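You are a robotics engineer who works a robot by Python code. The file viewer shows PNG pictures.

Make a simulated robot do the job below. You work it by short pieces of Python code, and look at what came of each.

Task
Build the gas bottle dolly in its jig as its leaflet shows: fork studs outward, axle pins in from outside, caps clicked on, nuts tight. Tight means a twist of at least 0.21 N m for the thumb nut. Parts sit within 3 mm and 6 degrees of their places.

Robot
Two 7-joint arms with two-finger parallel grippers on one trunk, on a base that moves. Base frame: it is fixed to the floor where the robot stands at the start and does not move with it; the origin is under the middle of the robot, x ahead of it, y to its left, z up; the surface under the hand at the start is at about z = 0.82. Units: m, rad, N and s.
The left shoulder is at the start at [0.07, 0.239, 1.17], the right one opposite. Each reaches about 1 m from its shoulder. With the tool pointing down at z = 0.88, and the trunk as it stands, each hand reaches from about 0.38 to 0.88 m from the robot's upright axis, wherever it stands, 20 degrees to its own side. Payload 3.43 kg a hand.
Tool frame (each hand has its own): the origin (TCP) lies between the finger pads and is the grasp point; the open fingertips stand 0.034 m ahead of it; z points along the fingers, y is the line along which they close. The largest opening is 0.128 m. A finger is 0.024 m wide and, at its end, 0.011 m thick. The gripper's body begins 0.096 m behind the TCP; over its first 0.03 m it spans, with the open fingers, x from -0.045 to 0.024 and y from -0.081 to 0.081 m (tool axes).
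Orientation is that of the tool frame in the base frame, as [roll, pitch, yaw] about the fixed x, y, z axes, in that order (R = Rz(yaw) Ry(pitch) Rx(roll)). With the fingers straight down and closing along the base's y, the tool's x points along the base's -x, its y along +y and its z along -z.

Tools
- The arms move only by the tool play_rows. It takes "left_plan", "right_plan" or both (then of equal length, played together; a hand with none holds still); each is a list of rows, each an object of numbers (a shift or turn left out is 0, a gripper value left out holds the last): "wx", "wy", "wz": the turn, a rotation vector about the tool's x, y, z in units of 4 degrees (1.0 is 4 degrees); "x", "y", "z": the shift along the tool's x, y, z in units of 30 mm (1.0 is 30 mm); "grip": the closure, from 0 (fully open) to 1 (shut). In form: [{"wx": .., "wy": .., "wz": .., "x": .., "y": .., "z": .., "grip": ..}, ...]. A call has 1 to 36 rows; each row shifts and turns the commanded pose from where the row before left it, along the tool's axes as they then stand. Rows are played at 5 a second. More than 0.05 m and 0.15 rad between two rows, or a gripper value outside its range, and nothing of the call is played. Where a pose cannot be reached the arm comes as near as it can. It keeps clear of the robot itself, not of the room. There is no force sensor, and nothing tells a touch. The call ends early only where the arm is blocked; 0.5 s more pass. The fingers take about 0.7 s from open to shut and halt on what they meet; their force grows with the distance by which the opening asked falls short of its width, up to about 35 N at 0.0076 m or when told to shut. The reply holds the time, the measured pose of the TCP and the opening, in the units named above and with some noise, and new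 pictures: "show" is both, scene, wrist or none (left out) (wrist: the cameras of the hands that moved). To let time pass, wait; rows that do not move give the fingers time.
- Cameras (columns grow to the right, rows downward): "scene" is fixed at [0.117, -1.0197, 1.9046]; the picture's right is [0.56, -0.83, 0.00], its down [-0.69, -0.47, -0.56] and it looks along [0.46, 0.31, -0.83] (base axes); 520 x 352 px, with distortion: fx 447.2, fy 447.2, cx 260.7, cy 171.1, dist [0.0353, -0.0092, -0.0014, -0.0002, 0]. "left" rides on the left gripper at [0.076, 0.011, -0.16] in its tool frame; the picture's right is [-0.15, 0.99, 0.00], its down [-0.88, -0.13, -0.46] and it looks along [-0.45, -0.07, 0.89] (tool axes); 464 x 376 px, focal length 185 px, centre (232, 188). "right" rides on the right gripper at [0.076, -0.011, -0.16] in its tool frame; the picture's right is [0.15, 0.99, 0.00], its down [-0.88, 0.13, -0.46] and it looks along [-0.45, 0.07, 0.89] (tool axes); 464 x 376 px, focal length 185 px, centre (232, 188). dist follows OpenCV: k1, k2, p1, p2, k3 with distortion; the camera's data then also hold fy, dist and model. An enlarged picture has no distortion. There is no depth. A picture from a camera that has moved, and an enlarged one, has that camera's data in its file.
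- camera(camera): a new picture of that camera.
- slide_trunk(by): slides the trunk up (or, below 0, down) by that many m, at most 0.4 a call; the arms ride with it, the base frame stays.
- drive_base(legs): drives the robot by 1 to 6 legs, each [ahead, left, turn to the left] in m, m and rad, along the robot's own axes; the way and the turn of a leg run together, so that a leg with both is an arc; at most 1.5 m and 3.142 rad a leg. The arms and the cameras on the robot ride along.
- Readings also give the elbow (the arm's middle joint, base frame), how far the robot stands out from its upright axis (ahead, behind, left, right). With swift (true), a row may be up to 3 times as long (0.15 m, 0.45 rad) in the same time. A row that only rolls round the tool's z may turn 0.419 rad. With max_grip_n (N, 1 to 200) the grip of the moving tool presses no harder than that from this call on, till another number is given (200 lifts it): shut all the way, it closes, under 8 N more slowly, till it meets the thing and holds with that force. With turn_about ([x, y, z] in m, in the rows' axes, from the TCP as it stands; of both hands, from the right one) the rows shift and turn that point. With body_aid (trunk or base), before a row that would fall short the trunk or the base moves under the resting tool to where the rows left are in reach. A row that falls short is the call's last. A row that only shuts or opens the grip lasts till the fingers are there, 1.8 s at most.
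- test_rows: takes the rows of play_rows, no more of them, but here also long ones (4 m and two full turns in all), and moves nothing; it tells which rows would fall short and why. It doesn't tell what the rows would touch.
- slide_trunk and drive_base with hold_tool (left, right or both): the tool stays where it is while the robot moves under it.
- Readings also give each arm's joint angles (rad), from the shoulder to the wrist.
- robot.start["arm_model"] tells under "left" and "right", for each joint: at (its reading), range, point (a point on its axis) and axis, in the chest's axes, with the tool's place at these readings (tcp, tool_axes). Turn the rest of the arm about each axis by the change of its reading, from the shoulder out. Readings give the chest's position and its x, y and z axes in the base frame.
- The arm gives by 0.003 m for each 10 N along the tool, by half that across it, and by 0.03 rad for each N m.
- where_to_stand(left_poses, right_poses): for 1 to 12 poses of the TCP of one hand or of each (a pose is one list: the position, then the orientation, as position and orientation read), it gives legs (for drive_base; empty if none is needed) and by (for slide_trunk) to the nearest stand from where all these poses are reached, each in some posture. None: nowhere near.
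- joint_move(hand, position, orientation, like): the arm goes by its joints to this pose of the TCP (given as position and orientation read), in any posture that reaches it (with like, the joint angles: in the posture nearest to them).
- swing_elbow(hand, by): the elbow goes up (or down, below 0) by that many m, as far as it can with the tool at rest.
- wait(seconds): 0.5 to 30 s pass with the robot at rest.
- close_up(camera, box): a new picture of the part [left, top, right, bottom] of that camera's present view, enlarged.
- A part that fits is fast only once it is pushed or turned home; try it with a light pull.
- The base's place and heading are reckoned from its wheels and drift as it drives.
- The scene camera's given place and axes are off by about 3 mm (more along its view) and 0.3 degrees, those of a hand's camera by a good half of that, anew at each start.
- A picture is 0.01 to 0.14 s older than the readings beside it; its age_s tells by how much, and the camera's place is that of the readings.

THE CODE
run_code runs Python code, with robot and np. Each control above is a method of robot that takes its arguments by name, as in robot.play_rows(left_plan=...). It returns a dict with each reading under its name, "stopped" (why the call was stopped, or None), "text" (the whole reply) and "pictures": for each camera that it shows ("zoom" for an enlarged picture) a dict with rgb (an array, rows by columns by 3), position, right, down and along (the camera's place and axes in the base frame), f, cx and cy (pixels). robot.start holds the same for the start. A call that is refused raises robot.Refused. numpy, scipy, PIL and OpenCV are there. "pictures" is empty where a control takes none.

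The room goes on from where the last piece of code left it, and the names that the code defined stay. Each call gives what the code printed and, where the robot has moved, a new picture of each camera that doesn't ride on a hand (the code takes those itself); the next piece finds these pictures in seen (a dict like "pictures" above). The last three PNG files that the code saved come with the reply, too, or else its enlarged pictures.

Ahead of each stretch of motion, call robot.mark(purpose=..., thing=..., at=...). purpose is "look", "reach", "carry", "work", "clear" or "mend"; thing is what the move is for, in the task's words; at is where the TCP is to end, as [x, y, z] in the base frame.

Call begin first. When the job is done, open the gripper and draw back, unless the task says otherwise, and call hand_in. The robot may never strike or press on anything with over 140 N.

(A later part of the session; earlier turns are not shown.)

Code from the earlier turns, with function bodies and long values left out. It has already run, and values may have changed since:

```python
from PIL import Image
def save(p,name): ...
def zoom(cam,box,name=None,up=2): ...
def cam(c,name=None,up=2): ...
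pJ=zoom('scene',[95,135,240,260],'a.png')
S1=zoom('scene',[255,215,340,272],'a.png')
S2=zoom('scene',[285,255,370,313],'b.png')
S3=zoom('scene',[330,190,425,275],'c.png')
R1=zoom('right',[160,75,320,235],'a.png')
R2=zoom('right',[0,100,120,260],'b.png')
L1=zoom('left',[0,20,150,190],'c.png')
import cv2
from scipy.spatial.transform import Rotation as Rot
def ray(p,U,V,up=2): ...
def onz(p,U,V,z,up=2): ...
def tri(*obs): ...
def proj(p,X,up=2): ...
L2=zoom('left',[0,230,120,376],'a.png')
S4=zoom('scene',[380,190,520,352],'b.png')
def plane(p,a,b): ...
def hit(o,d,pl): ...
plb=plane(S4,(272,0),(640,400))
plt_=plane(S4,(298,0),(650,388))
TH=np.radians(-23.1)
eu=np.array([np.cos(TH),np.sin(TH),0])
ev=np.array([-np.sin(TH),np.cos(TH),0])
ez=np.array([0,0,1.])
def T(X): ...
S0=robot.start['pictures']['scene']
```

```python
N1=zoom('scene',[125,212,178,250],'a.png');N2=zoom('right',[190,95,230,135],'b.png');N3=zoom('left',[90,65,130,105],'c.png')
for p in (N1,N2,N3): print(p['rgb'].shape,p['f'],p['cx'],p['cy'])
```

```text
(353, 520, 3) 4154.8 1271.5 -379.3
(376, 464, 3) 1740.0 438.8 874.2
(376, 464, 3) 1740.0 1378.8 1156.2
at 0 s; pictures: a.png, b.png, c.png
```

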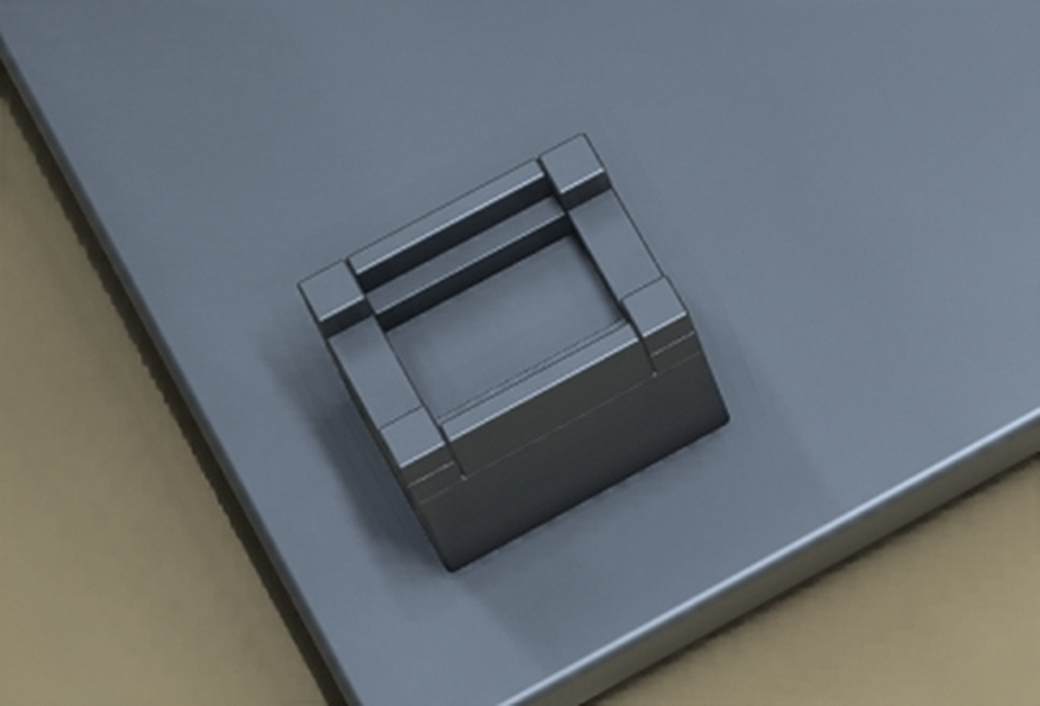

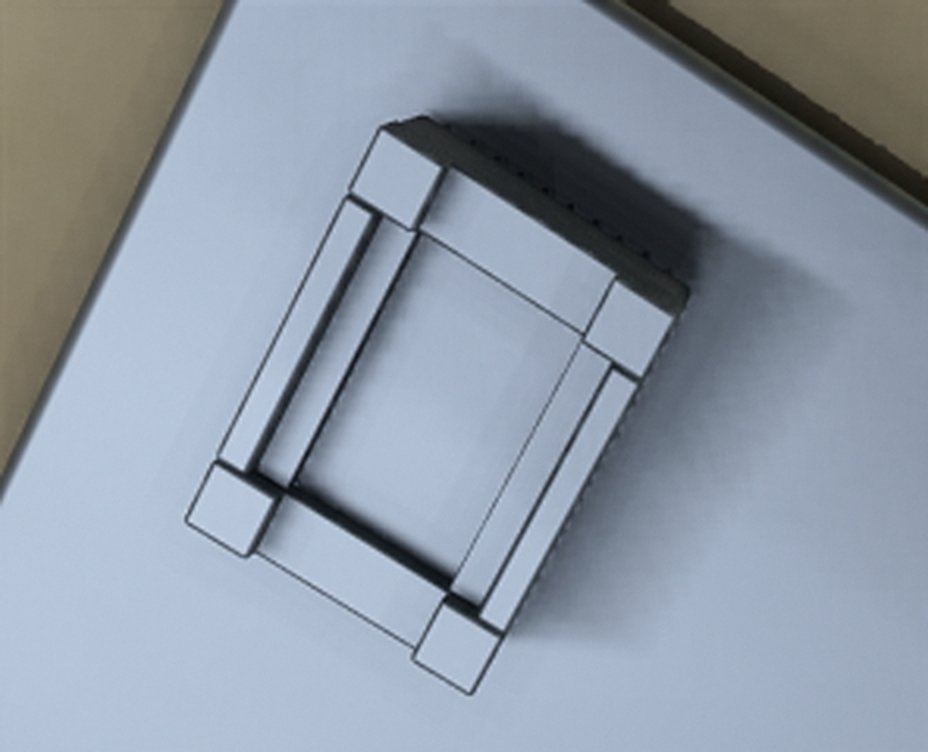

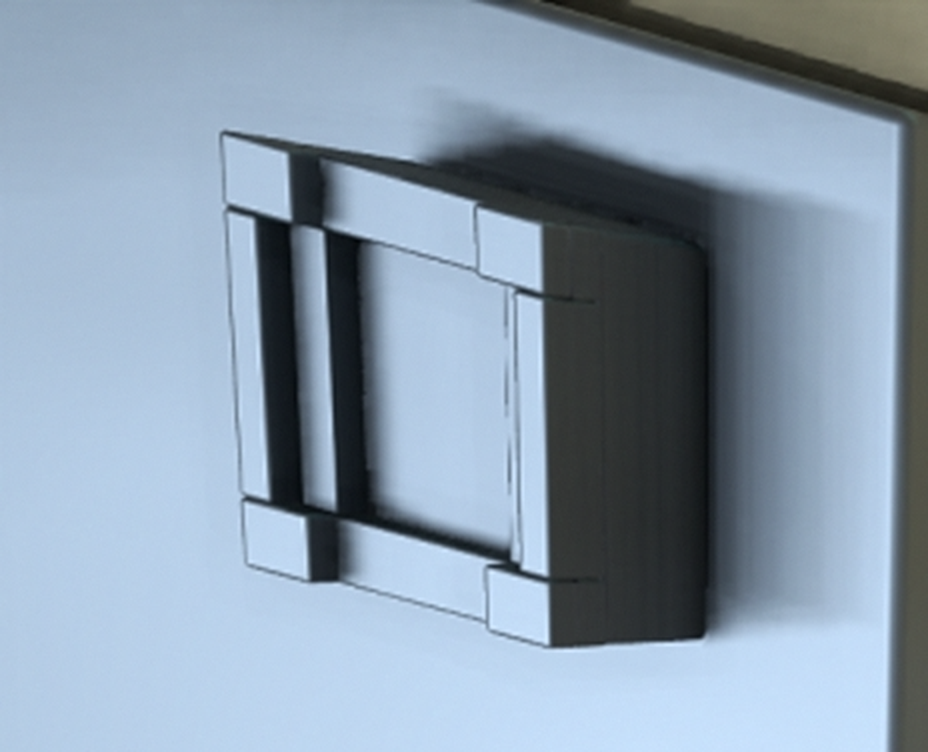

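```python
for n,a,b in [('nl',(298,285),(677,313)),('fl',(585,133),(471,695)),('fr',(688,314),(185,521)),('nr',(400,467),(381,127))]:
    X,e=tri((N1,*a),(N2,*b));print(n,T(X),e)
X,e=tri((N1,451,572),(N2,421,116));print('nr bottom',T(X),e)
def onv(p,U,V,v):
    o,d=ray(p,U,V); return T(hit(o,d,(ev*v,ev)))
def onu(p,U,V,u):
    o,d=ray(p,U,V); return T(hit(o,d,(eu*u,eu)))
Xc=T(tri((N1,400,467),(N2,381,127))[0]);zt=Xc[2]
print('side face',[onv(N1,*q,Xc[1]) for q in [(400,467),(407,486),(419,503),(451,572),(464,477),(655,374),(729,421),(449,440),(637,340)]])
print('top N2')
for q in [(381,127),(445,166),(412,230),(349,194),(345,198),(375,212),(246,470),(217,458),(280,498),(249,558),(616,276),(583,338),(640,379),(612,363),(483,617),(446,596),(413,657)]: print(q,T(onz(N2,*q,zt)))
print('N1')
for q in [(351,260),(359,276),(536,159),(544,174),(347,258),(365,298),(320,321)]: print(q,T(onz(N1,*q,zt)))
```

```text
nl [ 0.5304 -0.286   0.8742] [0.0008 0.0008]
fl [ 0.5736 -0.2859  0.8743] [0.0006 0.0006]
fr [ 0.5736 -0.3189  0.8739] [0.0007 0.0007]
nr [ 0.5308 -0.3188  0.874 ] [0.001 0.001]
nr bottom [ 0.5308 -0.3187  0.8404] [0.0011 0.0011]
side face [array([ 0.5298, -0.3188,  0.8737]), array([ 0.5296, -0.3188,  0.8681]), array([ 0.53  , -0.3188,  0.8622]), array([ 0.5298, -0.3188,  0.8403]), array([ 0.5368, -0.3188,  0.8627]), array([ 0.5657, -0.3188,  0.8627]), array([ 0.5725, -0.3188,  0.8403]), array([ 0.5372, -0.3188,  0.8739]), array([ 0.5653, -0.3188,  0.8737])]
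top N2
(381, 127) [ 0.5318 -0.3187  0.874 ]
(445, 166) [ 0.5316 -0.3118  0.874 ]
(412, 230) [ 0.5383 -0.3118  0.874 ]
(349, 194) [ 0.5386 -0.3186  0.874 ]
(345, 198) [ 0.5392 -0.3187  0.874 ]
(375, 212) [ 0.5387 -0.3157  0.874 ]
(246, 470) [ 0.5667 -0.3156  0.874 ]
(217, 458) [ 0.5672 -0.3186  0.874 ]
(280, 498) [ 0.5673 -0.3115  0.874 ]
(249, 558) [ 0.5741 -0.3115  0.874 ]
(616, 276) [ 0.5315 -0.2927  0.874 ]
(583, 338) [ 0.5381 -0.2927  0.874 ]
(640, 379) [ 0.5385 -0.286   0.874 ]
(612, 363) [ 0.5386 -0.2891  0.874 ]
(483, 617) [ 0.5668 -0.2884  0.874 ]
(446, 596) [ 0.5669 -0.2927  0.874 ]
(413, 657) [ 0.574  -0.2927  0.874 ]
N1
(351, 260) [ 0.5373 -0.2865  0.874 ]
(359, 276) [ 0.5372 -0.2893  0.874 ]
(536, 159) [ 0.5655 -0.286   0.874 ]
(544, 174) [ 0.5654 -0.2887  0.874 ]
(347, 258) [ 0.537  -0.2859  0.874 ]
(365, 298) [ 0.5365 -0.2929  0.874 ]
(320, 321) [ 0.5298 -0.2927  0.874 ]
at 0 s; pictures: none, as the robot has not moved
```

```python
W1=zoom('scene',[262,218,314,254],'a.png');F2=zoom('scene',[312,266,358,298],'b.png');F1r=zoom('right',[0,125,50,165],'c.png')
```

```text
at 0 s; pictures: a.png, b.png, c.png
```

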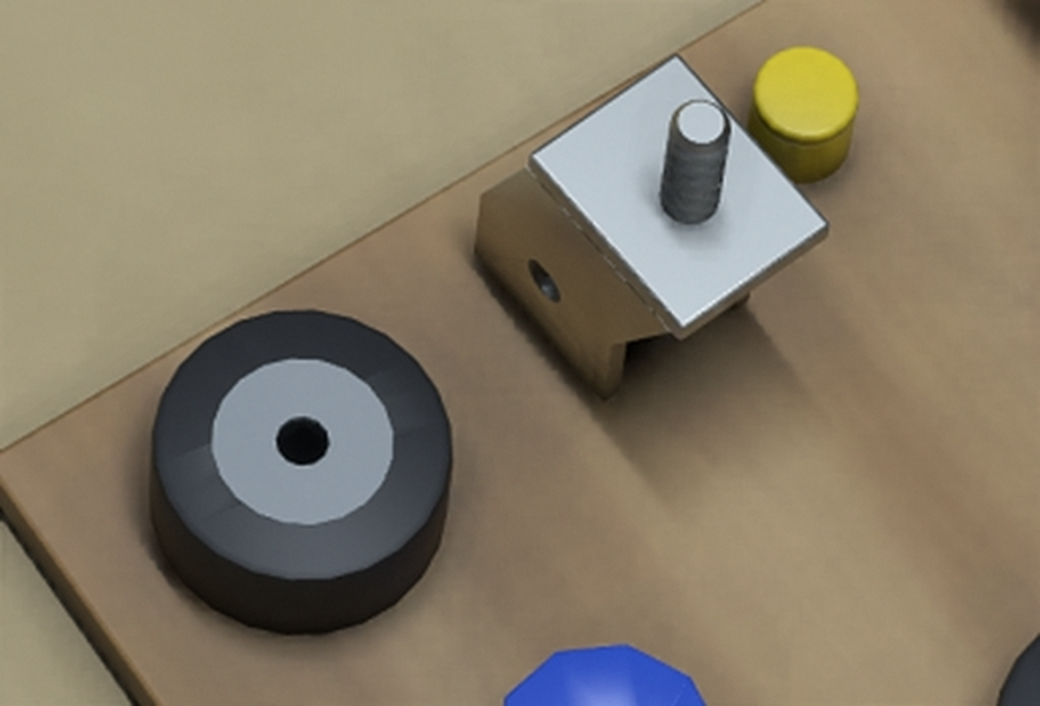

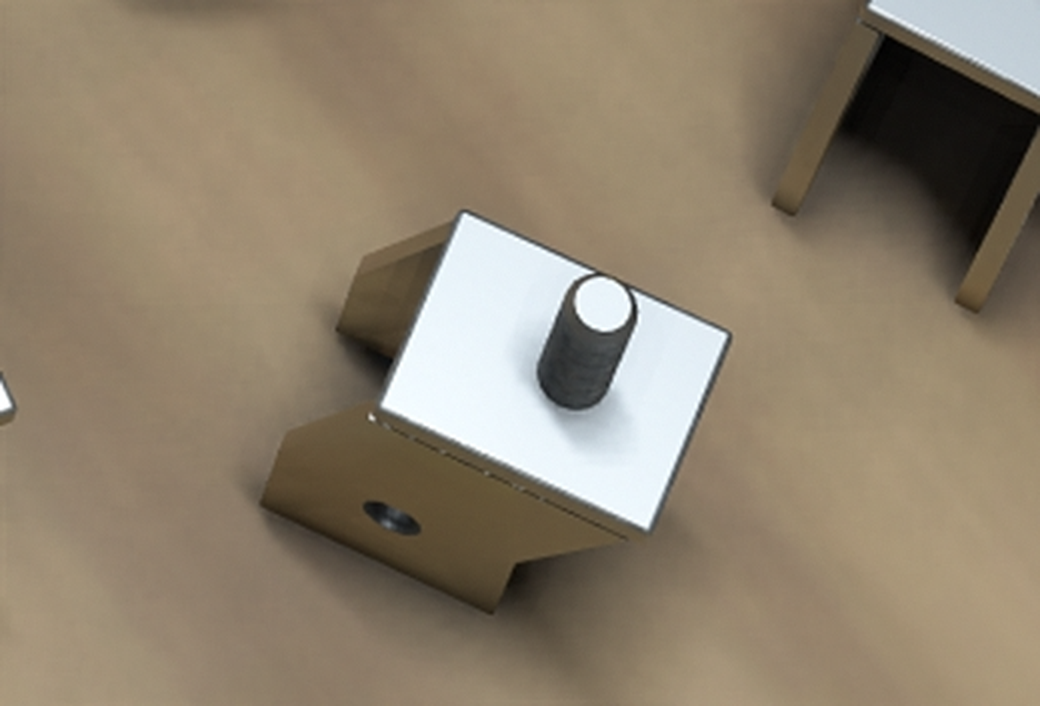

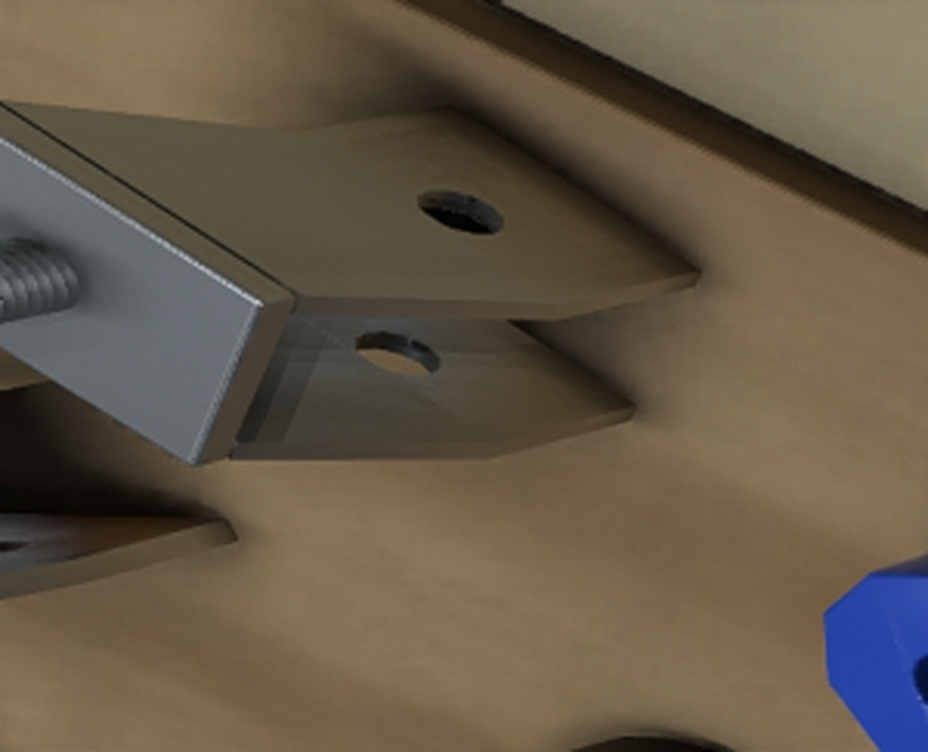

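```python
ztray=0.8335
a=onz(F2,260,502,ztray);b=onz(F2,492,614,ztray);d=(b-a);L=np.linalg.norm(d);d/=L;n=np.cross(ez,d)
print('leg length',L,'dir',np.degrees(np.arctan2(d[1],d[0])))
def onf(U,V,off=0):
    X=hit(*ray(F2,U,V),(a+n*off,n))-(a+b)/2;return np.array([X@d,X@n,X[2]])
for q in [(284,433),(514,566),(392,518),(363,509),(421,527),(378,408),(651,533),(371,416),(644,543),(628,540)]: print(q,onf(*q))
ztop=ztray+onf(378,408)[2]
for q in [(463,209),(733,335),(574,376),(538,376),(610,376)]:
    X=onz(F2,*q,ztop)-(a+b)/2;print(q,X@d,X@n,X[2])
print('stud top',onf(603,304,0.013))
# wheel
zw=0.8516
c=onz(W1,302,441,zw)
for q in [(153,441),(453,441),(302,309),(302,580),(276,441),(329,441),(212,441),(393,441)]: print(q,np.linalg.norm(onz(W1,*q,zw)-c))
e=onz(W1,302,580,zw);o,dd=ray(W1,302,634);t=((e-o)[:2]@dd[:2])/(dd[:2]@dd[:2]);print('wheel bottom',o+t*dd,e)
zc=0.8471;c=onz(W1,806,94,zc)
for q in [(753,94),(859,94),(806,46),(806,142)]: print(q,np.linalg.norm(onz(W1,*q,zc)-c))
e=onz(W1,803,142,zc);o,dd=ray(W1,800,182);t=((e-o)[:2]@dd[:2])/(dd[:2]@dd[:2]);print('cap bottom',o+t*dd,e)
zn=0.853;c=onz(S1,459,508,zn)
for q in [(386,516),(530,505),(469,443),(448,574),(438,508),(480,508)]: print(q,np.linalg.norm(onz(S1,*q,zn)-c))
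```

```text
leg length 0.02768278889795858 dir -83.09977126868772
(284, 433) [-0.0138  0.      0.0222]
(514, 566) [0.0141 0.     0.0161]
(392, 518) [0.0002 0.     0.0132]
(363, 509) [-0.0031 -0.      0.0118]
(421, 527) [0.0034 0.     0.0145]
(378, 408) [-0.0052  0.      0.0408]
(651, 533) [ 0.0259 -0.      0.0423]
(371, 416) [-0.0056  0.      0.0378]
(644, 543) [0.0256 0.     0.0388]
(628, 540) [0.024  0.     0.0376]
(463, 209) -0.005543764791669172 0.024902268891053903 0.040832534883886495
(733, 335) 0.025713523478410962 0.025049396936537533 0.040832534883886495
(574, 376) 0.012161409953325776 0.01294258288724446 0.040832534883886495
(538, 376) 0.008716253115587222 0.01117009216457079 0.040832534883886495
(610, 376) 0.015606566791064234 0.014715073609918252 0.040832534883886495
stud top [0.0122 0.013  0.0623]
(153, 441) 0.019538781704881956
(453, 441) 0.019801047231122092
(302, 309) 0.0190800711791515
(302, 580) 0.019716414525055615
(276, 441) 0.003409451841120377
(329, 441) 0.003540584604240367
(212, 441) 0.011801948680801207
(393, 441) 0.011933081443921289
wheel bottom [ 0.5338 -0.7876  0.8347] [ 0.5335 -0.7871  0.8516]
(753, 94) 0.0071525471975585194
(859, 94) 0.0071525471975584275
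(806, 46) 0.007283280985413389
(806, 142) 0.007233563047491057
cap bottom [ 0.6267 -0.8077  0.8355] [ 0.6266 -0.8072  0.8471]
(386, 516) 0.015148326695618598
(530, 505) 0.01462492846427066
(469, 443) 0.014611107937131964
(448, 574) 0.014657359021952972
(438, 508) 0.004312153076692611
(480, 508) 0.004312153076692519
at 0 s; pictures: none, as the robot has not moved
```

```python
G1=zoom('scene',[30,50,200,200],'a.png');G2=zoom('scene',[0,0,130,90],'b.png');G3=zoom('scene',[0,200,220,352],'c.png')
for i in range(6):
    p=robot.camera(camera='right'); print(p['pictures']['right']['position'],p['pictures']['right']['along'],[k for k in p.keys()] if i==0 else '')
print(p['text'])
print([m for m in dir(robot) if not m.startswith('_')])
```

```text
[ 0.3439 -0.4567  1.2453] [ 0.4497  0.0676 -0.8906] ['stopped', 'text', 'taken', 'pictures']
[ 0.3439 -0.4567  1.2453] [ 0.4497  0.0676 -0.8906] 
[ 0.3439 -0.4567  1.2453] [ 0.4497  0.0676 -0.8906] 
[ 0.3439 -0.4567  1.2453] [ 0.4497  0.0676 -0.8906] 
[ 0.3439 -0.4567  1.2453] [ 0.4497  0.0676 -0.8906] 
[ 0.3439 -0.4567  1.2453] [ 0.4497  0.0676 -0.8906] 
taken
['Refused', 'start']
at 0 s; pictures: a.png, b.png, c.png
```

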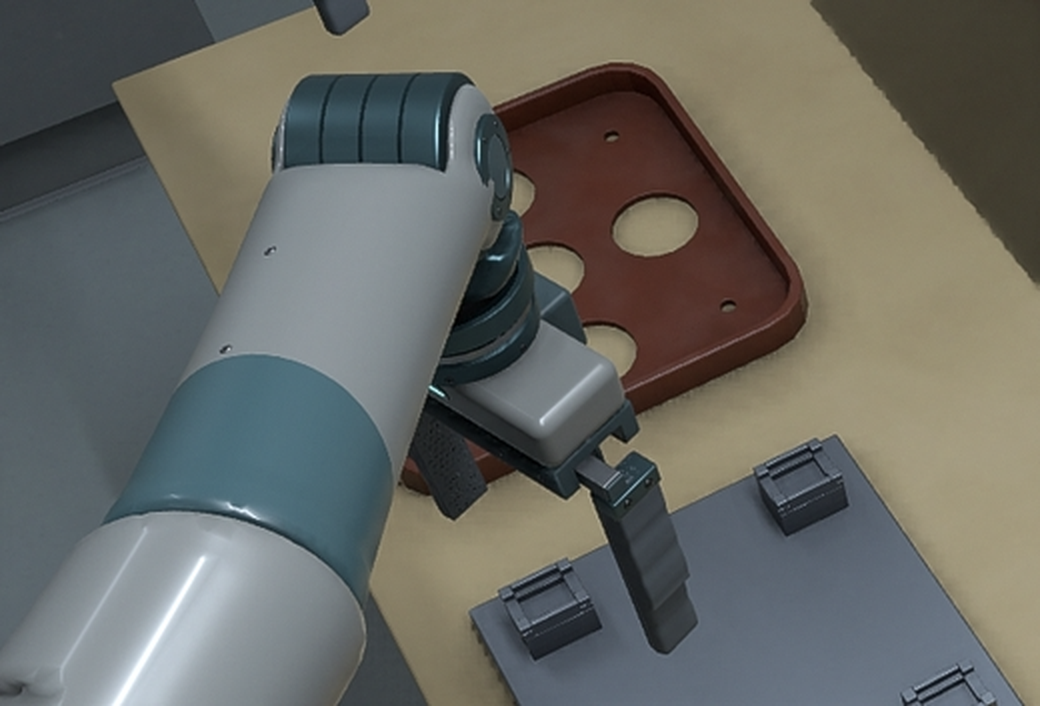

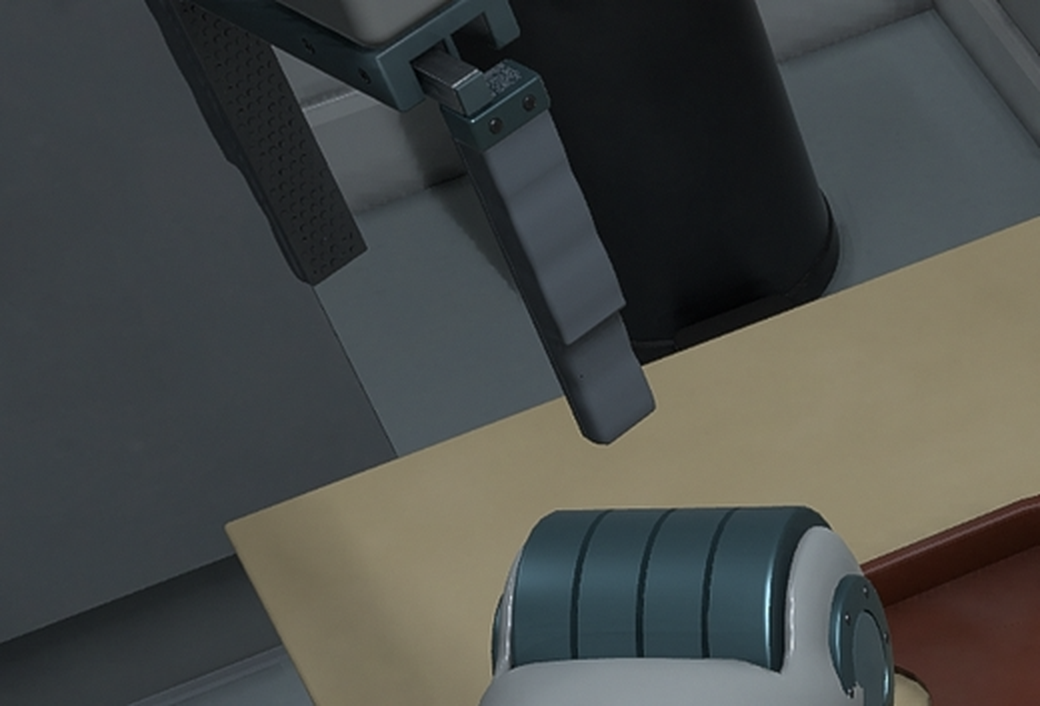

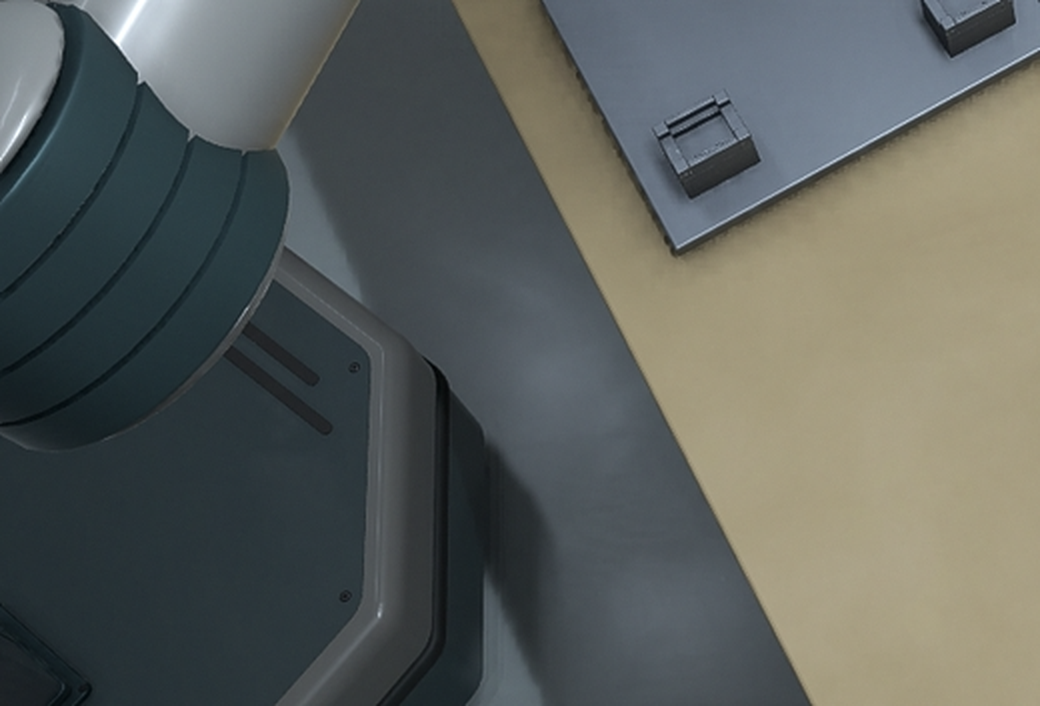

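```python
AM=robot.start['arm_model']
def rotm(ax,a):
    x,y,z=ax;K=np.array([[0,-z,y],[z,0,-x],[-y,x,0]]);return np.eye(3)+np.sin(a)*K+(1-np.cos(a))*K@K
MOD={}
for h in ('left','right'):
    m=AM[h];ax=np.array(m['axis']);ax/=np.linalg.norm(ax,axis=1)[:,None]
    Rt=np.array(m['tool_axes']).T;u_,_,v_=np.linalg.svd(Rt);Rt=u_@v_
    MOD[h]=dict(q0=np.array(m['at']),ax=ax,pt=np.array(m['point']),tcp=np.array(m['tcp']),R=Rt,rng=np.array(m['range']))
def fk(h,q,full=False):
    m=MOD[h];R=np.eye(3);t=np.zeros(3);P=[];A=[]
    for i in range(7):
        P.append(R@m['pt'][i]+t);A.append(R@m['ax'][i])
        Ri=rotm(m['ax'][i],q[i]-m['q0'][i]);ti=m['pt'][i]-Ri@m['pt'][i]
        t=R@ti+t;R=R@Ri
    p=R@m['tcp']+t;Rr=R@m['R']
    return (p,Rr,np.array(P),np.array(A)) if full else (p,Rr)
def ik(h,p,R,q,iters=60,null=0.0):
    m=MOD[h];q=np.array(q,float);lo,hi=m['rng'][:,0]+0.03,m['rng'][:,1]-0.03
    for it in range(iters):
        pp,RR,P,A=fk(h,q,True)
        e=np.r_[p-pp,0.3*Rot.from_matrix(R@RR.T).as_rotvec()]
        if np.linalg.norm(e)<1e-4 and (null==0 or it>20): break
        J=np.vstack([np.cross(A,pp-P).T,0.3*A.T])
        Ji=J.T@np.linalg.inv(J@J.T+1e-4*np.eye(6))
        dq=Ji@e
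        if null:
            mid=(lo+hi)/2;g=-((q-mid)/((hi-lo)/2))**5
            dq+=(np.eye(7)-Ji@J)@g*null
        s=np.abs(dq).max()
        if s>0.3:dq*=0.3/s
        q=np.clip(q+dq,lo,hi)
    pp,RR=fk(h,q);return q,np.linalg.norm(np.r_[p-pp,0.3*Rot.from_matrix(R@RR.T).as_rotvec()])
for h in MOD:
    p,R,P,A=fk(h,MOD[h]['q0'],True);print(h,np.linalg.norm(P[3]-P[1]),np.linalg.norm(P[5]-P[3]),np.linalg.norm(p-P[5]))
    p,R,P,A=fk(h,np.zeros(7),True);print(p,R,P,A,sep='\n')
for z in (0.15,0.2,0.25): print(z,onz(G3,425,360,z),onz(G3,445,655,z))
print(onz(G3,483,430,0.0))
print(robot.where_to_stand(right_poses=[[0.7438-0.02,-0.9362,0.88,3.14,0.96,3.14+TH]]))
```

```text
left 0.4295932262035797 0.3381856442843191 0.23600580501335133
[ 0.0694  0.2398 -1.0008]
[[-1.     -0.0001  0.0034]
 [-0.0002  1.     -0.0019]
 [-0.0034 -0.0019 -1.    ]]
[[ 0.0659  0.1656  0.0003]
 [ 0.0659  0.2418  0.0002]
 [ 0.0663  0.2415 -0.1284]
 [ 0.1     0.2409 -0.4281]
 [ 0.0677  0.2407 -0.5358]
 [ 0.0685  0.2403 -0.7648]
 [ 0.0687  0.2402 -0.8198]]
[[ 0.     -1.      0.002 ]
 [ 1.     -0.      0.0035]
 [-0.0034  0.0019  1.    ]
 [ 0.     -1.      0.0019]
 [-0.0034  0.0019  1.    ]
 [ 0.0001 -1.      0.0019]
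 [-0.0034  0.0019  1.    ]]
right 0.4296717933492959 0.3381899022738556 0.23600434318037453
[ 0.0693 -0.2391 -0.9999]
[[-1.      0.0001  0.0034]
 [ 0.0001  1.     -0.0019]
 [-0.0034 -0.0019 -1.    ]]
[[ 0.0659 -0.1609  0.0009]
 [ 0.0659 -0.2371  0.0011]
 [ 0.0663 -0.2373 -0.1274]
 [ 0.1    -0.2379 -0.4272]
 [ 0.0678 -0.2381 -0.5351]
 [ 0.0685 -0.2385 -0.7639]
 [ 0.0687 -0.2387 -0.8189]]
[[ 0.     -1.      0.002 ]
 [-1.      0.     -0.0034]
 [ 0.0034 -0.002  -1.    ]
 [-0.     -1.      0.002 ]
 [ 0.0034 -0.002  -1.    ]
 [-0.0001 -1.      0.002 ]
 [ 0.0034 -0.002  -1.    ]]
0.15 [ 0.2766 -0.0761  0.15  ] [ 0.1099 -0.272   0.15  ]
0.2 [ 0.2721 -0.103   0.2   ] [ 0.1101 -0.2933  0.2   ]
0.25 [ 0.2675 -0.1298  0.25  ] [ 0.1103 -0.3146  0.25  ]
[ 0.2725 -0.09    0.    ]
{'stopped': None, 'text': 'legs: [[0.075, -0.15, 0.0]]\nby: -0.1', 'legs': [[0.075, -0.15, 0.0]], 'by': -0.1, 'pictures': {}}
at 0 s; pictures: scene
```

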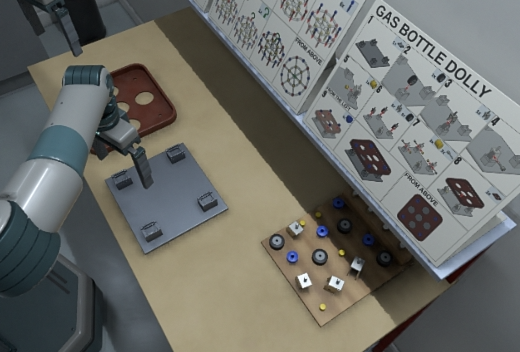

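```python
wheels={'w1':T(onz(S1,267,316,0.8515)),'w2':T(onz(S1,795,500,0.8515)),'w3':T(onz(S3,253,285,0.8515)),'w4':T(onz(S3,586,556,0.8515))}
nuts={'n1':T(onz(S1,459,508,0.853)),'n2':T(onz(S1,823,195,0.853)),'n3':T(onz(S3,447,408,0.853)),'n4':T(onz(S3,196,103,0.853))}
caps={'c1':T(onz(S1,581,98,0.8471)),'c2':T(onz(S3,29,203,0.8471)),'c3':T(onz(S3,225,517,0.8471)),'c4':T(onz(S2,459,628,0.8471))}
pins={'p1':T(onz(S3,337,24,0.8886)),'p2':T(onz(S3,459,160,0.8886)),'p3':T(onz(S3,589,304,0.8886)),'p4':T(onz(S3,724,458,0.8886))}
zf=0.8748
def forkpose(p,cs,stud):
    C=np.array([T(onz(p,*c,zf)) for c in cs]);c=C.mean(0);s=T(onz(p,*stud,0.896))
    e1=(C[1]-C[0]+C[2]-C[3])/2;e2=(C[3]-C[0]+C[2]-C[1])/2
    e=e1 if np.linalg.norm(e1)>np.linalg.norm(e2) else e2
    e=e/np.linalg.norm(e)
    if (s-c)@e<0:e=-e
    return c,np.degrees(np.arctan2(e[1],e[0])),(s-c)@e,np.linalg.norm(e1),np.linalg.norm(e2)
forks={'f1':forkpose(S1,[(411,140),(501,75),(595,182),(504,248)],(516,117)),
'f2':forkpose(S2,[(153,260),(268,217),(332,363),(215,405)],(255,277)),
'f3':forkpose(S2,[(579,251),(728,318),(682,429),(531,361)],(657,302)),
'f4':forkpose(S2,[(865,13),(978,68),(917,197),(802,140)],(914,50))}
for D in (wheels,nuts,caps,pins,forks):
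    for k,v in D.items(): print(k,v)
print('rack',[T(onz(S3,*q,z)) for q,z in [((712,630),0.8335),((724,590),0.8735),((815,535),0.8735),((226,30),0.8335)]])
print('tray',[T(onz(S4,*q,0.8335)) for q in [(126,597),(533,320)]],T(onz(S1,71,328,0.8335)))
D1=zoom('left',[160,80,300,220],'a.png')
P4=zoom('scene',[378,232,428,272],None)
im=np.clip((P4['rgb']/255.)**0.5*255*1.3,0,255).astype(np.uint8);Image.fromarray(im).resize((1040,706),Image.LANCZOS).save('b.png')
P1r=zoom('right',[0,215,50,260],None)
im=np.clip((P1r['rgb']/255.)**0.5*255*1.3,0,255).astype(np.uint8);Image.fromarray(im).resize((928,752),Image.LANCZOS).save('c.png')
```

```text
w1 [ 0.8105 -0.4982  0.8515]
w2 [ 0.8788 -0.5913  0.8515]
w3 [ 0.9872 -0.5567  0.8515]
w4 [ 1.0142 -0.6829  0.8515]
n1 [ 0.8192 -0.5558  0.853 ]
n2 [ 0.9251 -0.5394  0.853 ]
n3 [ 1.0102 -0.6229  0.853 ]
n4 [ 1.0125 -0.4953  0.853 ]
c1 [ 0.8975 -0.4906  0.8471]
c2 [ 0.9471 -0.4932  0.8471]
c3 [ 0.9321 -0.6127  0.8471]
c4 [ 0.8074 -0.6963  0.8471]
p1 [ 1.0513 -0.5102  0.8886]
p2 [ 1.0516 -0.5692  0.8886]
p3 [ 1.0521 -0.6288  0.8886]
p4 [ 1.0515 -0.6889  0.8886]
f1 (array([ 0.865 , -0.5042,  0.8748]), np.float64(-86.32259140741989), np.float64(0.001339417207504281), np.float64(0.024798303695501088), np.float64(0.03103720604152157))
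f2 (array([ 0.8015, -0.6288,  0.8748]), np.float64(-102.80796988924656), np.float64(0.0013191956180170776), np.float64(0.02468934721975764), np.float64(0.03133378937036029))
f3 (array([ 0.8617, -0.6745,  0.8748]), np.float64(-58.69208007556658), np.float64(0.002116987898571886), np.float64(0.03106873831106273), np.float64(0.02491931474493375))
f4 (array([ 0.9356, -0.6643,  0.8748]), np.float64(27.165835927937998), np.float64(0.0027551692122472445), np.float64(0.02441120483210676), np.float64(0.03129025482437095))
rack [array([ 1.0389, -0.7182,  0.8335]), array([ 1.0306, -0.7173,  0.8735]), array([ 1.0652, -0.719 ,  0.8735]), array([ 1.048 , -0.4711,  0.8335])]
tray [array([ 0.7795, -0.7288,  0.8335]), array([ 1.0722, -0.7309,  0.8335])] [ 0.7789 -0.4711  0.8335]
at 0 s; pictures: a.png, b.png, c.png
```

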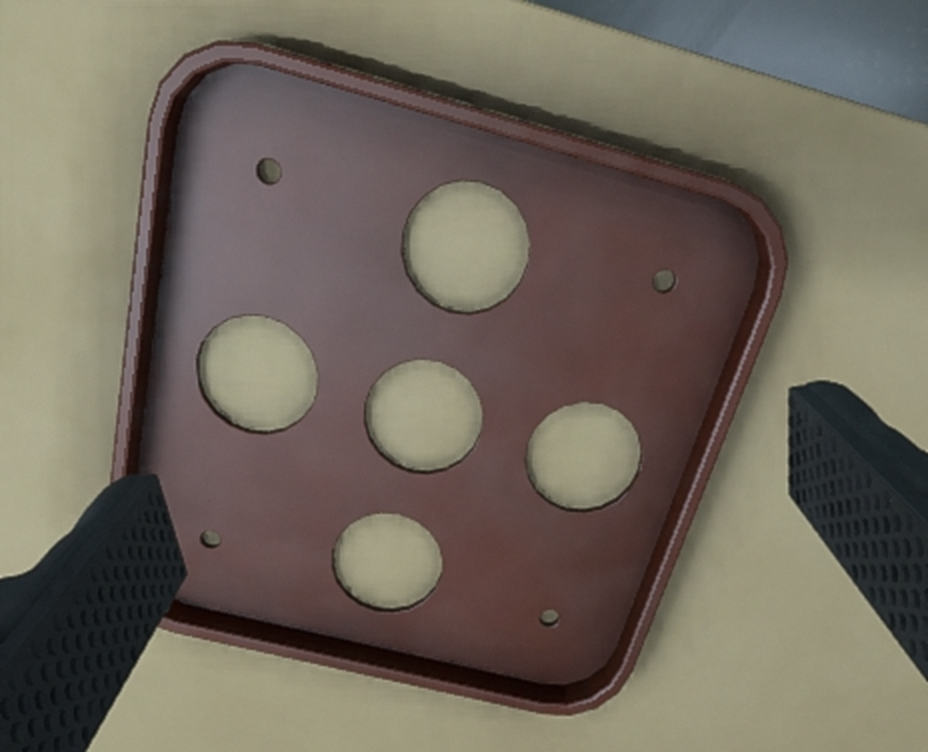

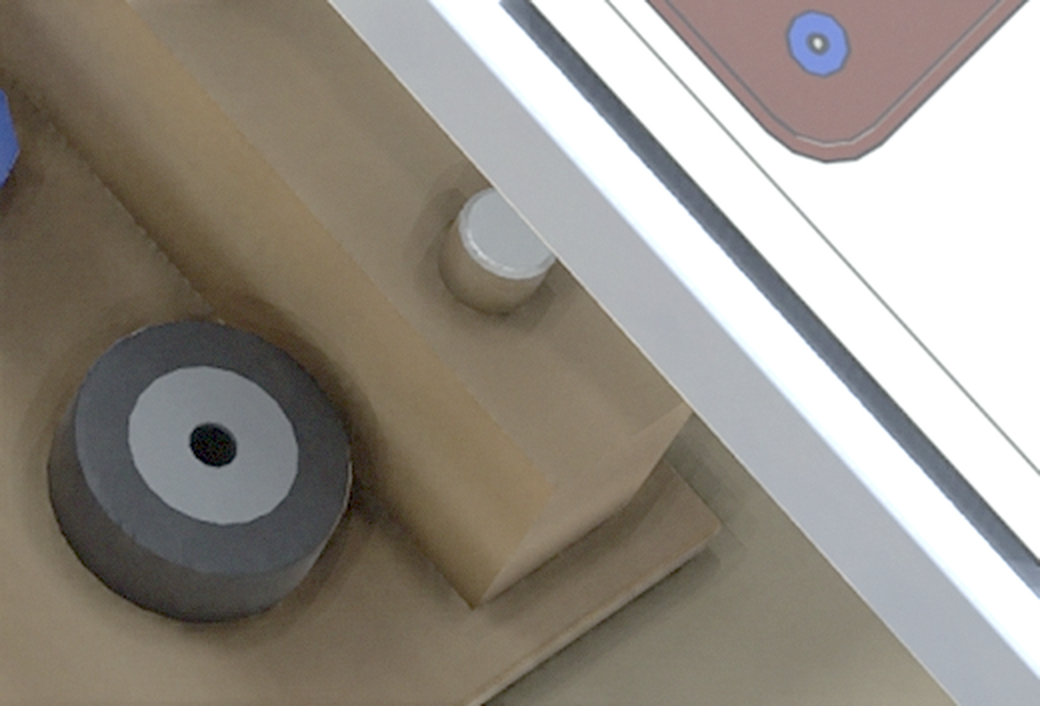

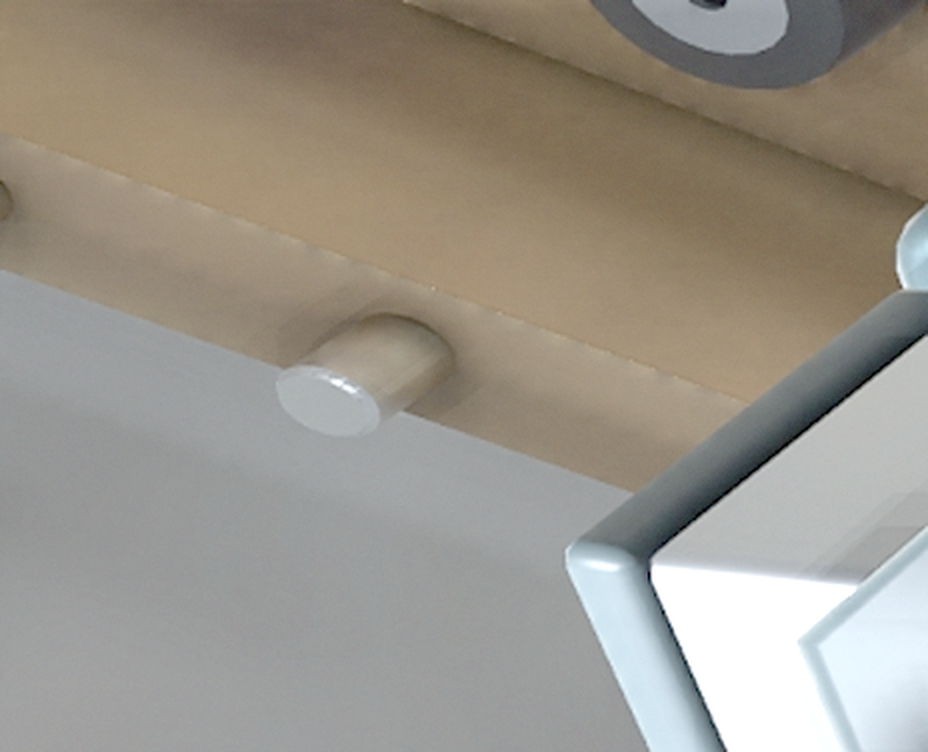

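```python
c,e=tri((P1r,328,402),(S3,459,160));print(T(c),e)
zp=c[2]
for q in [(276,385),(380,420),(320,366),(336,437)]: print(q,np.linalg.norm(onz(P1r,*q,zp)-c))
def vert_hit(p,U,V,P0):
    o,dd=ray(p,U,V);t=((P0-o)[:2]@dd[:2])/(dd[:2]@dd[:2]);return o+t*dd
e=onz(P1r,340,367,zp);print('head bottom',T(vert_hit(P1r,405,316,e)),T(e))
c=onz(P4,508,233,zp);print(T(c),np.linalg.norm(onz(P4,466,258,zp)-c))
e=onz(P4,478,270,zp);print('head bottom',T(vert_hit(P4,456,302,e)),T(e))
b=onz(P4,475,606,0.8335);print('rack corner',T(b),T(vert_hit(P4,556,492,b)))
print('rack top back',T(onz(P1r,0,271,0.8745)),T(onz(P1r,630,491,0.8745)),'front',T(onz(P1r,0,135,0.8745)),T(onz(P1r,745,402,0.8745)))
print('deck holes',T(tri((D1,210,538),(G1,728,305))[0]),T(tri((D1,549,617),(G1,612,136))[0]))
zd=0.833
H=[T(onz(D1,*q,zd)) for q in [(269,170),(664,280),(549,617),(210,538),(424,415),(466,245),(258,373),(584,456),(387,561)]]
for h in H: print(h)
print(np.linalg.norm(H[1]-H[0]),np.linalg.norm(H[2]-H[1]),np.linalg.norm(H[3]-H[2]),np.linalg.norm(H[0]-H[3]))
print('hole dia',np.linalg.norm(onz(D1,256,170,zd)-onz(D1,283,170,zd)),np.linalg.norm(onz(D1,365,415,zd)-onz(D1,483,415,zd)))
print('rim',[T(onz(D1,*q,0.85)) for q in [(130,290),(143,292),(470,108),(467,122),(742,390),(730,386),(380,677),(383,665)]])
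b=onz(G1,700,390,0.828);print(T(b),T(vert_hit(G1,697,358,b)))
```

```text
[ 1.0513 -0.5693  0.889 ] [0.0001 0.0001]
(276, 385) 0.006902547990457687
(380, 420) 0.006944996002559639
(320, 366) 0.007515615467493215
(336, 437) 0.007237872550932854
head bottom [ 1.0423 -0.569   0.8785] [ 1.0426 -0.5683  0.889 ]
[ 1.0518 -0.689   0.889 ] 0.007518131321865086
head bottom [ 1.0444 -0.6906  0.878 ] [ 1.0445 -0.6909  0.889 ]
rack corner [ 1.0377 -0.7184  0.8335] [ 1.0379 -0.7189  0.8754]
rack top back [ 1.0705 -0.6255  0.8745] [ 1.0697 -0.5385  0.8745] front [ 1.0409 -0.6265  0.8745] [ 1.0399 -0.5254  0.8745]
deck holes [0.7472 0.0661 0.8332] [0.7466 0.2528 0.8347]
[0.5602 0.067  0.833 ]
[0.5608 0.2536 0.833 ]
[0.7474 0.2531 0.833 ]
[0.747  0.0661 0.833 ]
[0.6528 0.16   0.833 ]
[0.569  0.1601 0.833 ]
[0.6527 0.0767 0.833 ]
[0.6533 0.2436 0.833 ]
[0.7365 0.1595 0.833 ]
0.18663351802151396 0.18667279419436447 0.1870551016014708 0.1867746071185966
hole dia 0.01205171365033732 0.058763413021211436
rim [array([0.6241, 0.017 , 0.85  ]), array([0.6235, 0.0228, 0.85  ]), array([0.5128, 0.1475, 0.85  ]), array([0.5183, 0.1476, 0.85  ]), array([0.5973, 0.3027, 0.85  ]), array([0.5969, 0.2965, 0.85  ]), array([0.7982, 0.1705, 0.85  ]), array([0.7902, 0.1704, 0.85  ])]
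[0.7014 0.0144 0.828 ] [0.7055 0.0135 0.8587]
at 0 s; pictures: none, as the robot has not moved
```

```python
RT=np.c_[eu,ev,ez]   # table -> base
def ori(psi,t,camtop=False):
    """table-frame tool orientation: z leans by t toward heading psi; camera under (default) or on top"""
    psi,t=np.radians([psi,t]);a=np.array([np.cos(psi),np.sin(psi),0])
    z=np.sin(t)*a-np.cos(t)*ez;x=-np.cos(t)*a-np.sin(t)*ez
    if camtop:x=-x
    return np.c_[x,np.cross(z,x),z]
def tipPose(tip,R): return np.array(tip)-0.034*R[:,2],R
NE={'NR':(0.552,-0.3024),'FR':(0.715,-0.3024),'NL':(0.552,-0.1156),'FL':(0.715,-0.1156)}
poses={'right':{},'left':{}}
for k in NE:
    u,v=NE[k]
    poses['right']['w'+k]=tipPose([u,v-0.01,0.885],ori(90,45,True))
    poses['left']['c'+k]=tipPose([u,v+0.025,0.885],ori(-90,40,True))
    poses['right']['n'+k]=tipPose([u,v,0.93],ori(0,0))
for k in ('p3','p4'): poses['right'][k]=tipPose(pins[k],ori(0,55))
for k in ('p1','p2'): poses['left'][k]=tipPose(pins[k],ori(-25,55))
poses['left']['c1']=tipPose(caps['c1'],ori(-25,50));poses['right']['c4']=tipPose(caps['c4'],ori(0,50));poses['right']['w1']=tipPose(wheels['w1'],ori(10,45))
poses['left']['deck']=tipPose([0.653,0.16,0.83],ori(0,0));poses['left']['deck2']=tipPose([0.6335,-0.209,0.92],ori(0,0))
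rs=np.random.RandomState(0)
def best(h,p,R,n=6):
    m=MOD[h];bq=None;bm=-9
    for i in range(n):
        q0=np.array([0.6,1.0,0,1.5,0,0.5,0])+rs.randn(7)*[0.5,0.5,0.7,0.3,1,0.7,1.5]
        q,e=ik(h,p,R,np.clip(q0,m['rng'][:,0],m['rng'][:,1]),iters=50,null=0.2)
        if e<2e-3:
            mg=np.minimum(q-m['rng'][:,0],m['rng'][:,1]-q).min()
            if mg>bm:bm,bq=mg,q
    return bm,bq
import time
t0=time.time()
for (u0,v0,hd,zc) in [(0.13,-0.40,0,1.17),(0.13,-0.45,0,1.17),(0.13,-0.36,-10,1.17)]:
    Rc=rotm(ez,np.radians(hd));pc=np.array([u0,v0,zc])+Rc@[0.005,0,0]
    print('stand',u0,v0,hd)
    for h in poses:
        for k,(p,R) in poses[h].items():
            mg,q=best(h,Rc.T@(p-pc),Rc.T@R,4)
            print(h,k,round(mg,2),None if q is None else np.round(q,2))
print(time.time()-t0)
```

```text
stand 0.13 -0.4 0
right wNR 0.23 [ 0.74  0.39 -0.9   2.28 -1.98  1.43 -0.09]
right nNR 0.44 [ 1.63  0.06 -1.55  1.96  1.64 -1.57  1.9 ]
right wFR 0.74 [ 1.08  0.44 -1.13  1.77 -1.66  1.12 -0.43]
right nFR 0.43 [ 1.62  0.06 -1.57  1.47 -1.51  1.58 -1.73]
right wNL 0.25 [ 1.98 -0.15 -2.26  1.97  0.13 -0.22 -1.29]
right nNL -9 None
right wFL 0.49 [ 1.41  0.09 -1.61  1.47 -1.54  0.74 -0.26]
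right nFL -9 None
right p3 0.66 [ 0.85  0.26 -0.44  1.34  0.2  -1.14  0.39]
right p4 1.06 [ 1.33  0.66 -1.51  1.33  0.6  -0.79  1.07]
right c4 0.11 [ 0.84  0.97 -1.09  2.14 -2.76  1.24 -1.98]
right w1 0.39 [ 0.69  0.41 -0.79  2.07  0.3  -1.61  0.76]
left cNR 0.16 [ 0.69  0.93 -0.72  2.35  1.54 -1.31  2.74]
left cFR 0.68 [ 1.1   0.83 -1.12  1.83 -1.41  1.19 -0.71]
left cNL 0.38 [ 0.24  1.3  -0.28  2.14 -1.23  1.29 -1.  ]
left cFL 0.63 [ 0.98  1.07 -0.93  1.64 -1.21  1.38 -1.13]
left p1 0.42 [ 1.54  0.01 -1.95  0.95 -2.25  0.51 -2.04]
left p2 0.29 [ 1.34 -0.11 -1.48  0.77 -2.41  0.67 -2.38]
left c1 0.64 [ 1.42  0.24 -1.77  1.6   0.55 -0.95  1.34]
left deck 0.52 [ 1.22  1.33 -1.33  1.7   1.47 -1.49  0.37]
left deck2 0.39 [ 1.66  0.76 -1.63  2.13 -1.51  1.54 -1.78]
stand 0.13 -0.45 0
right wNR 0.08 [ 0.56  0.09 -0.7   2.22  0.99 -1.73  2.92]
right nNR 0.35 [ 1.69 -0.05 -1.61  1.84 -1.46  1.49 -1.26]
right wFR 0.79 [ 1.49  0.39 -1.73  1.72 -1.39  0.64 -0.38]
right nFR 0.34 [ 1.65 -0.06 -1.61  1.34 -1.47  1.54 -1.74]
right wNL 0.35 [ 1.04 -0.05 -1.31  1.84 -2.16  1.18  0.16]
right nNL -9 None
right wFL 0.36 [ 1.3  -0.04 -1.45  1.35 -1.66  0.87 -0.28]
right nFL -9 None
right p3 0.72 [ 0.96  0.32 -0.76  1.33  0.26 -1.12  0.67]
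right p4 0.87 [ 1.01  0.47 -0.88  1.34  0.4  -1.03  0.72]
right c4 0.36 [ 0.39  0.42 -0.34  2.16  0.19 -1.55  0.5 ]
right w1 0.3 [ 0.46 -0.06 -0.41  2.02 -0.06 -1.7   0.24]
left cNR 0.19 [ 0.47  0.92 -0.4   2.32 -1.53  1.47 -0.54]
left cFR 0.71 [ 1.5   0.96 -1.69  1.8  -1.09  0.93 -0.95]
left cNL 0.47 [ 0.04  1.27 -0.    2.04 -1.2   1.42 -1.11]
left cFL 0.6 [ 1.02  1.13 -0.99  1.55  2.   -1.41  1.88]
left p1 0.5 [ 1.41  0.16 -1.65  1.06 -2.36  0.63 -2.25]
left p2 0.28 [ 1.05 -0.12 -0.73  0.93  0.34 -0.9   0.29]
left c1 0.38 [ 0.63 -0.02 -0.53  1.67  0.18 -1.36  0.19]
left deck 0.03 [-0.87  2.53 -0.36  1.58 -0.14  0.55  2.57]
left deck2 0.38 [ 1.56  0.88 -1.5   2.14 -1.54  1.63 -1.88]
stand 0.13 -0.36 -10
right wNR 0.33 [ 0.83  0.34 -0.99  2.19 -1.87  1.38 -0.22]
right nNR 0.38 [ 1.67 -0.02 -1.58  1.92 -1.48  1.52 -1.38]
right wFR 0.74 [ 1.51  0.34 -1.75  1.64 -1.16  0.7  -0.7 ]
right nFR 0.33 [ 1.65 -0.08 -1.6   1.38 -1.48  1.55 -1.86]
right wNL 0.37 [ 0.97 -0.03 -1.26  1.92 -2.07  1.25 -0.01]
right nNL -9 None
right wFL 0.35 [ 1.27 -0.06 -1.41  1.38 -1.59  0.94 -0.43]
right nFL -9 None
right p3 0.75 [ 1.46  0.34 -1.74  1.12  0.71 -0.67  1.12]
right p4 0.31 [ 0.9  -0.1   0.07  1.1   0.06 -1.05 -0.21]
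right c4 0.52 [ 0.53  0.52 -0.49  2.    0.37 -1.37  0.49]
right w1 0.56 [ 0.92  0.42 -1.09  1.96  0.45 -1.43  0.88]
left cNR 0.03 [ 2.09 -0.33  2.53  2.48 -1.45 -1.4  -0.2 ]
left cFR 0.53 [ 0.69  0.82 -0.54  1.98 -1.61  1.46 -0.57]
left cNL 0.23 [-0.34  1.1   0.44  2.28 -1.33  1.45 -0.85]
left cFL 0.69 [ 1.64  1.36 -1.87  1.82 -0.95  1.   -1.21]
left p1 0.55 [ 1.09  0.15 -0.95  1.13  0.4  -0.95  0.59]
left p2 0.46 [ 1.21  0.06 -1.17  0.96  0.47 -0.86  0.75]
left c1 0.51 [ 0.7   0.11 -0.67  1.69  0.14 -1.38  0.48]
left deck 0.56 [-0.35  1.52  0.2   1.88  1.48 -1.44  0.47]
left deck2 0.27 [ 1.48  0.89 -1.39  2.24 -1.55  1.69 -1.62]
5.246143817901611
at 0 s; pictures: none, as the robot has not moved
```

```python
def B(X): return RT@np.array(X,float)
ST={k:v for k,v in robot.start.items() if k not in('pictures','text','arm_model')}
LOG=[]
def upd(r):
    for k,v in r.items():
        if k not in('pictures','text'): ST[k]=v
    LOG.append(dict(ST));return r
def meas(h):
    return T(ST[h+'_position']),RT.T@Rot.from_euler('xyz',ST[h+'_orientation']).as_matrix()
tgt=B([0.11,-0.38,0])[:2];th=np.radians(-28.1)-0.003
M=np.array([[np.sin(th),-(1-np.cos(th))],[1-np.cos(th),np.sin(th)]])/th
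al=np.linalg.solve(M,tgt);print(tgt,al)
robot.mark(purpose='reach',thing='wheel',at=list(B([0.492,-0.86,1.086])))
r=upd(robot.drive_base(legs=[[float(al[0]),float(al[1]),float(th)]]))
print(r['text'])
for h in('left','right'):print(h,meas(h))
pl=cam('left','b.png');pr=cam('right','c.png')
```

```text
[-0.0479 -0.3927] [ 0.05   -0.3965]
clock: 3.4
left_position: [0.4391, -0.7317, 1.1521]
left_orientation: [3.14, -0.002, 2.644]
left_opening: 0.1282
left_joint angles: [1.859, 0.07, -1.389, 1.34, -1.33, 1.826, -1.813]
left_elbow: [0.4879, -0.4068, 1.2983]
right_position: [0.1093, -0.9777, 1.0858]
right_orientation: [3.14, -0.001, 2.645]
right_opening: 0.1279
right_joint angles: [-0.136, 2.053, 0.253, 2.143, -1.115, 1.395, -2.515]
right_elbow: [-0.2292, -0.9919, 1.3701]
trunk travel left (down, up): [-0.65, 0.29]
robot x, y, heading: [-0.0471, -0.3868, -0.501]
stands out: [0.64, 0.299, 0.309, 0.705]
chest position: [-0.0454, -0.3903, 1.1695]
chest axes: [[0.8785, -0.4778, -0.0035], [0.4778, 0.8785, 0.0016], [0.0023, -0.0031, 1.0]]
left (array([ 0.691 , -0.5008,  1.1521]), array([[-0.9955,  0.0943, -0.0018],
       [ 0.0943,  0.9955,  0.0018],
       [ 0.002 ,  0.0016, -1.    ]]))
right (array([ 0.4841, -0.8564,  1.0858]), array([[-0.9956,  0.0933, -0.0008],
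       [ 0.0933,  0.9956,  0.0017],
       [ 0.001 ,  0.0016, -1.    ]]))
at 3 s; pictures: scene, b.png, c.png
```

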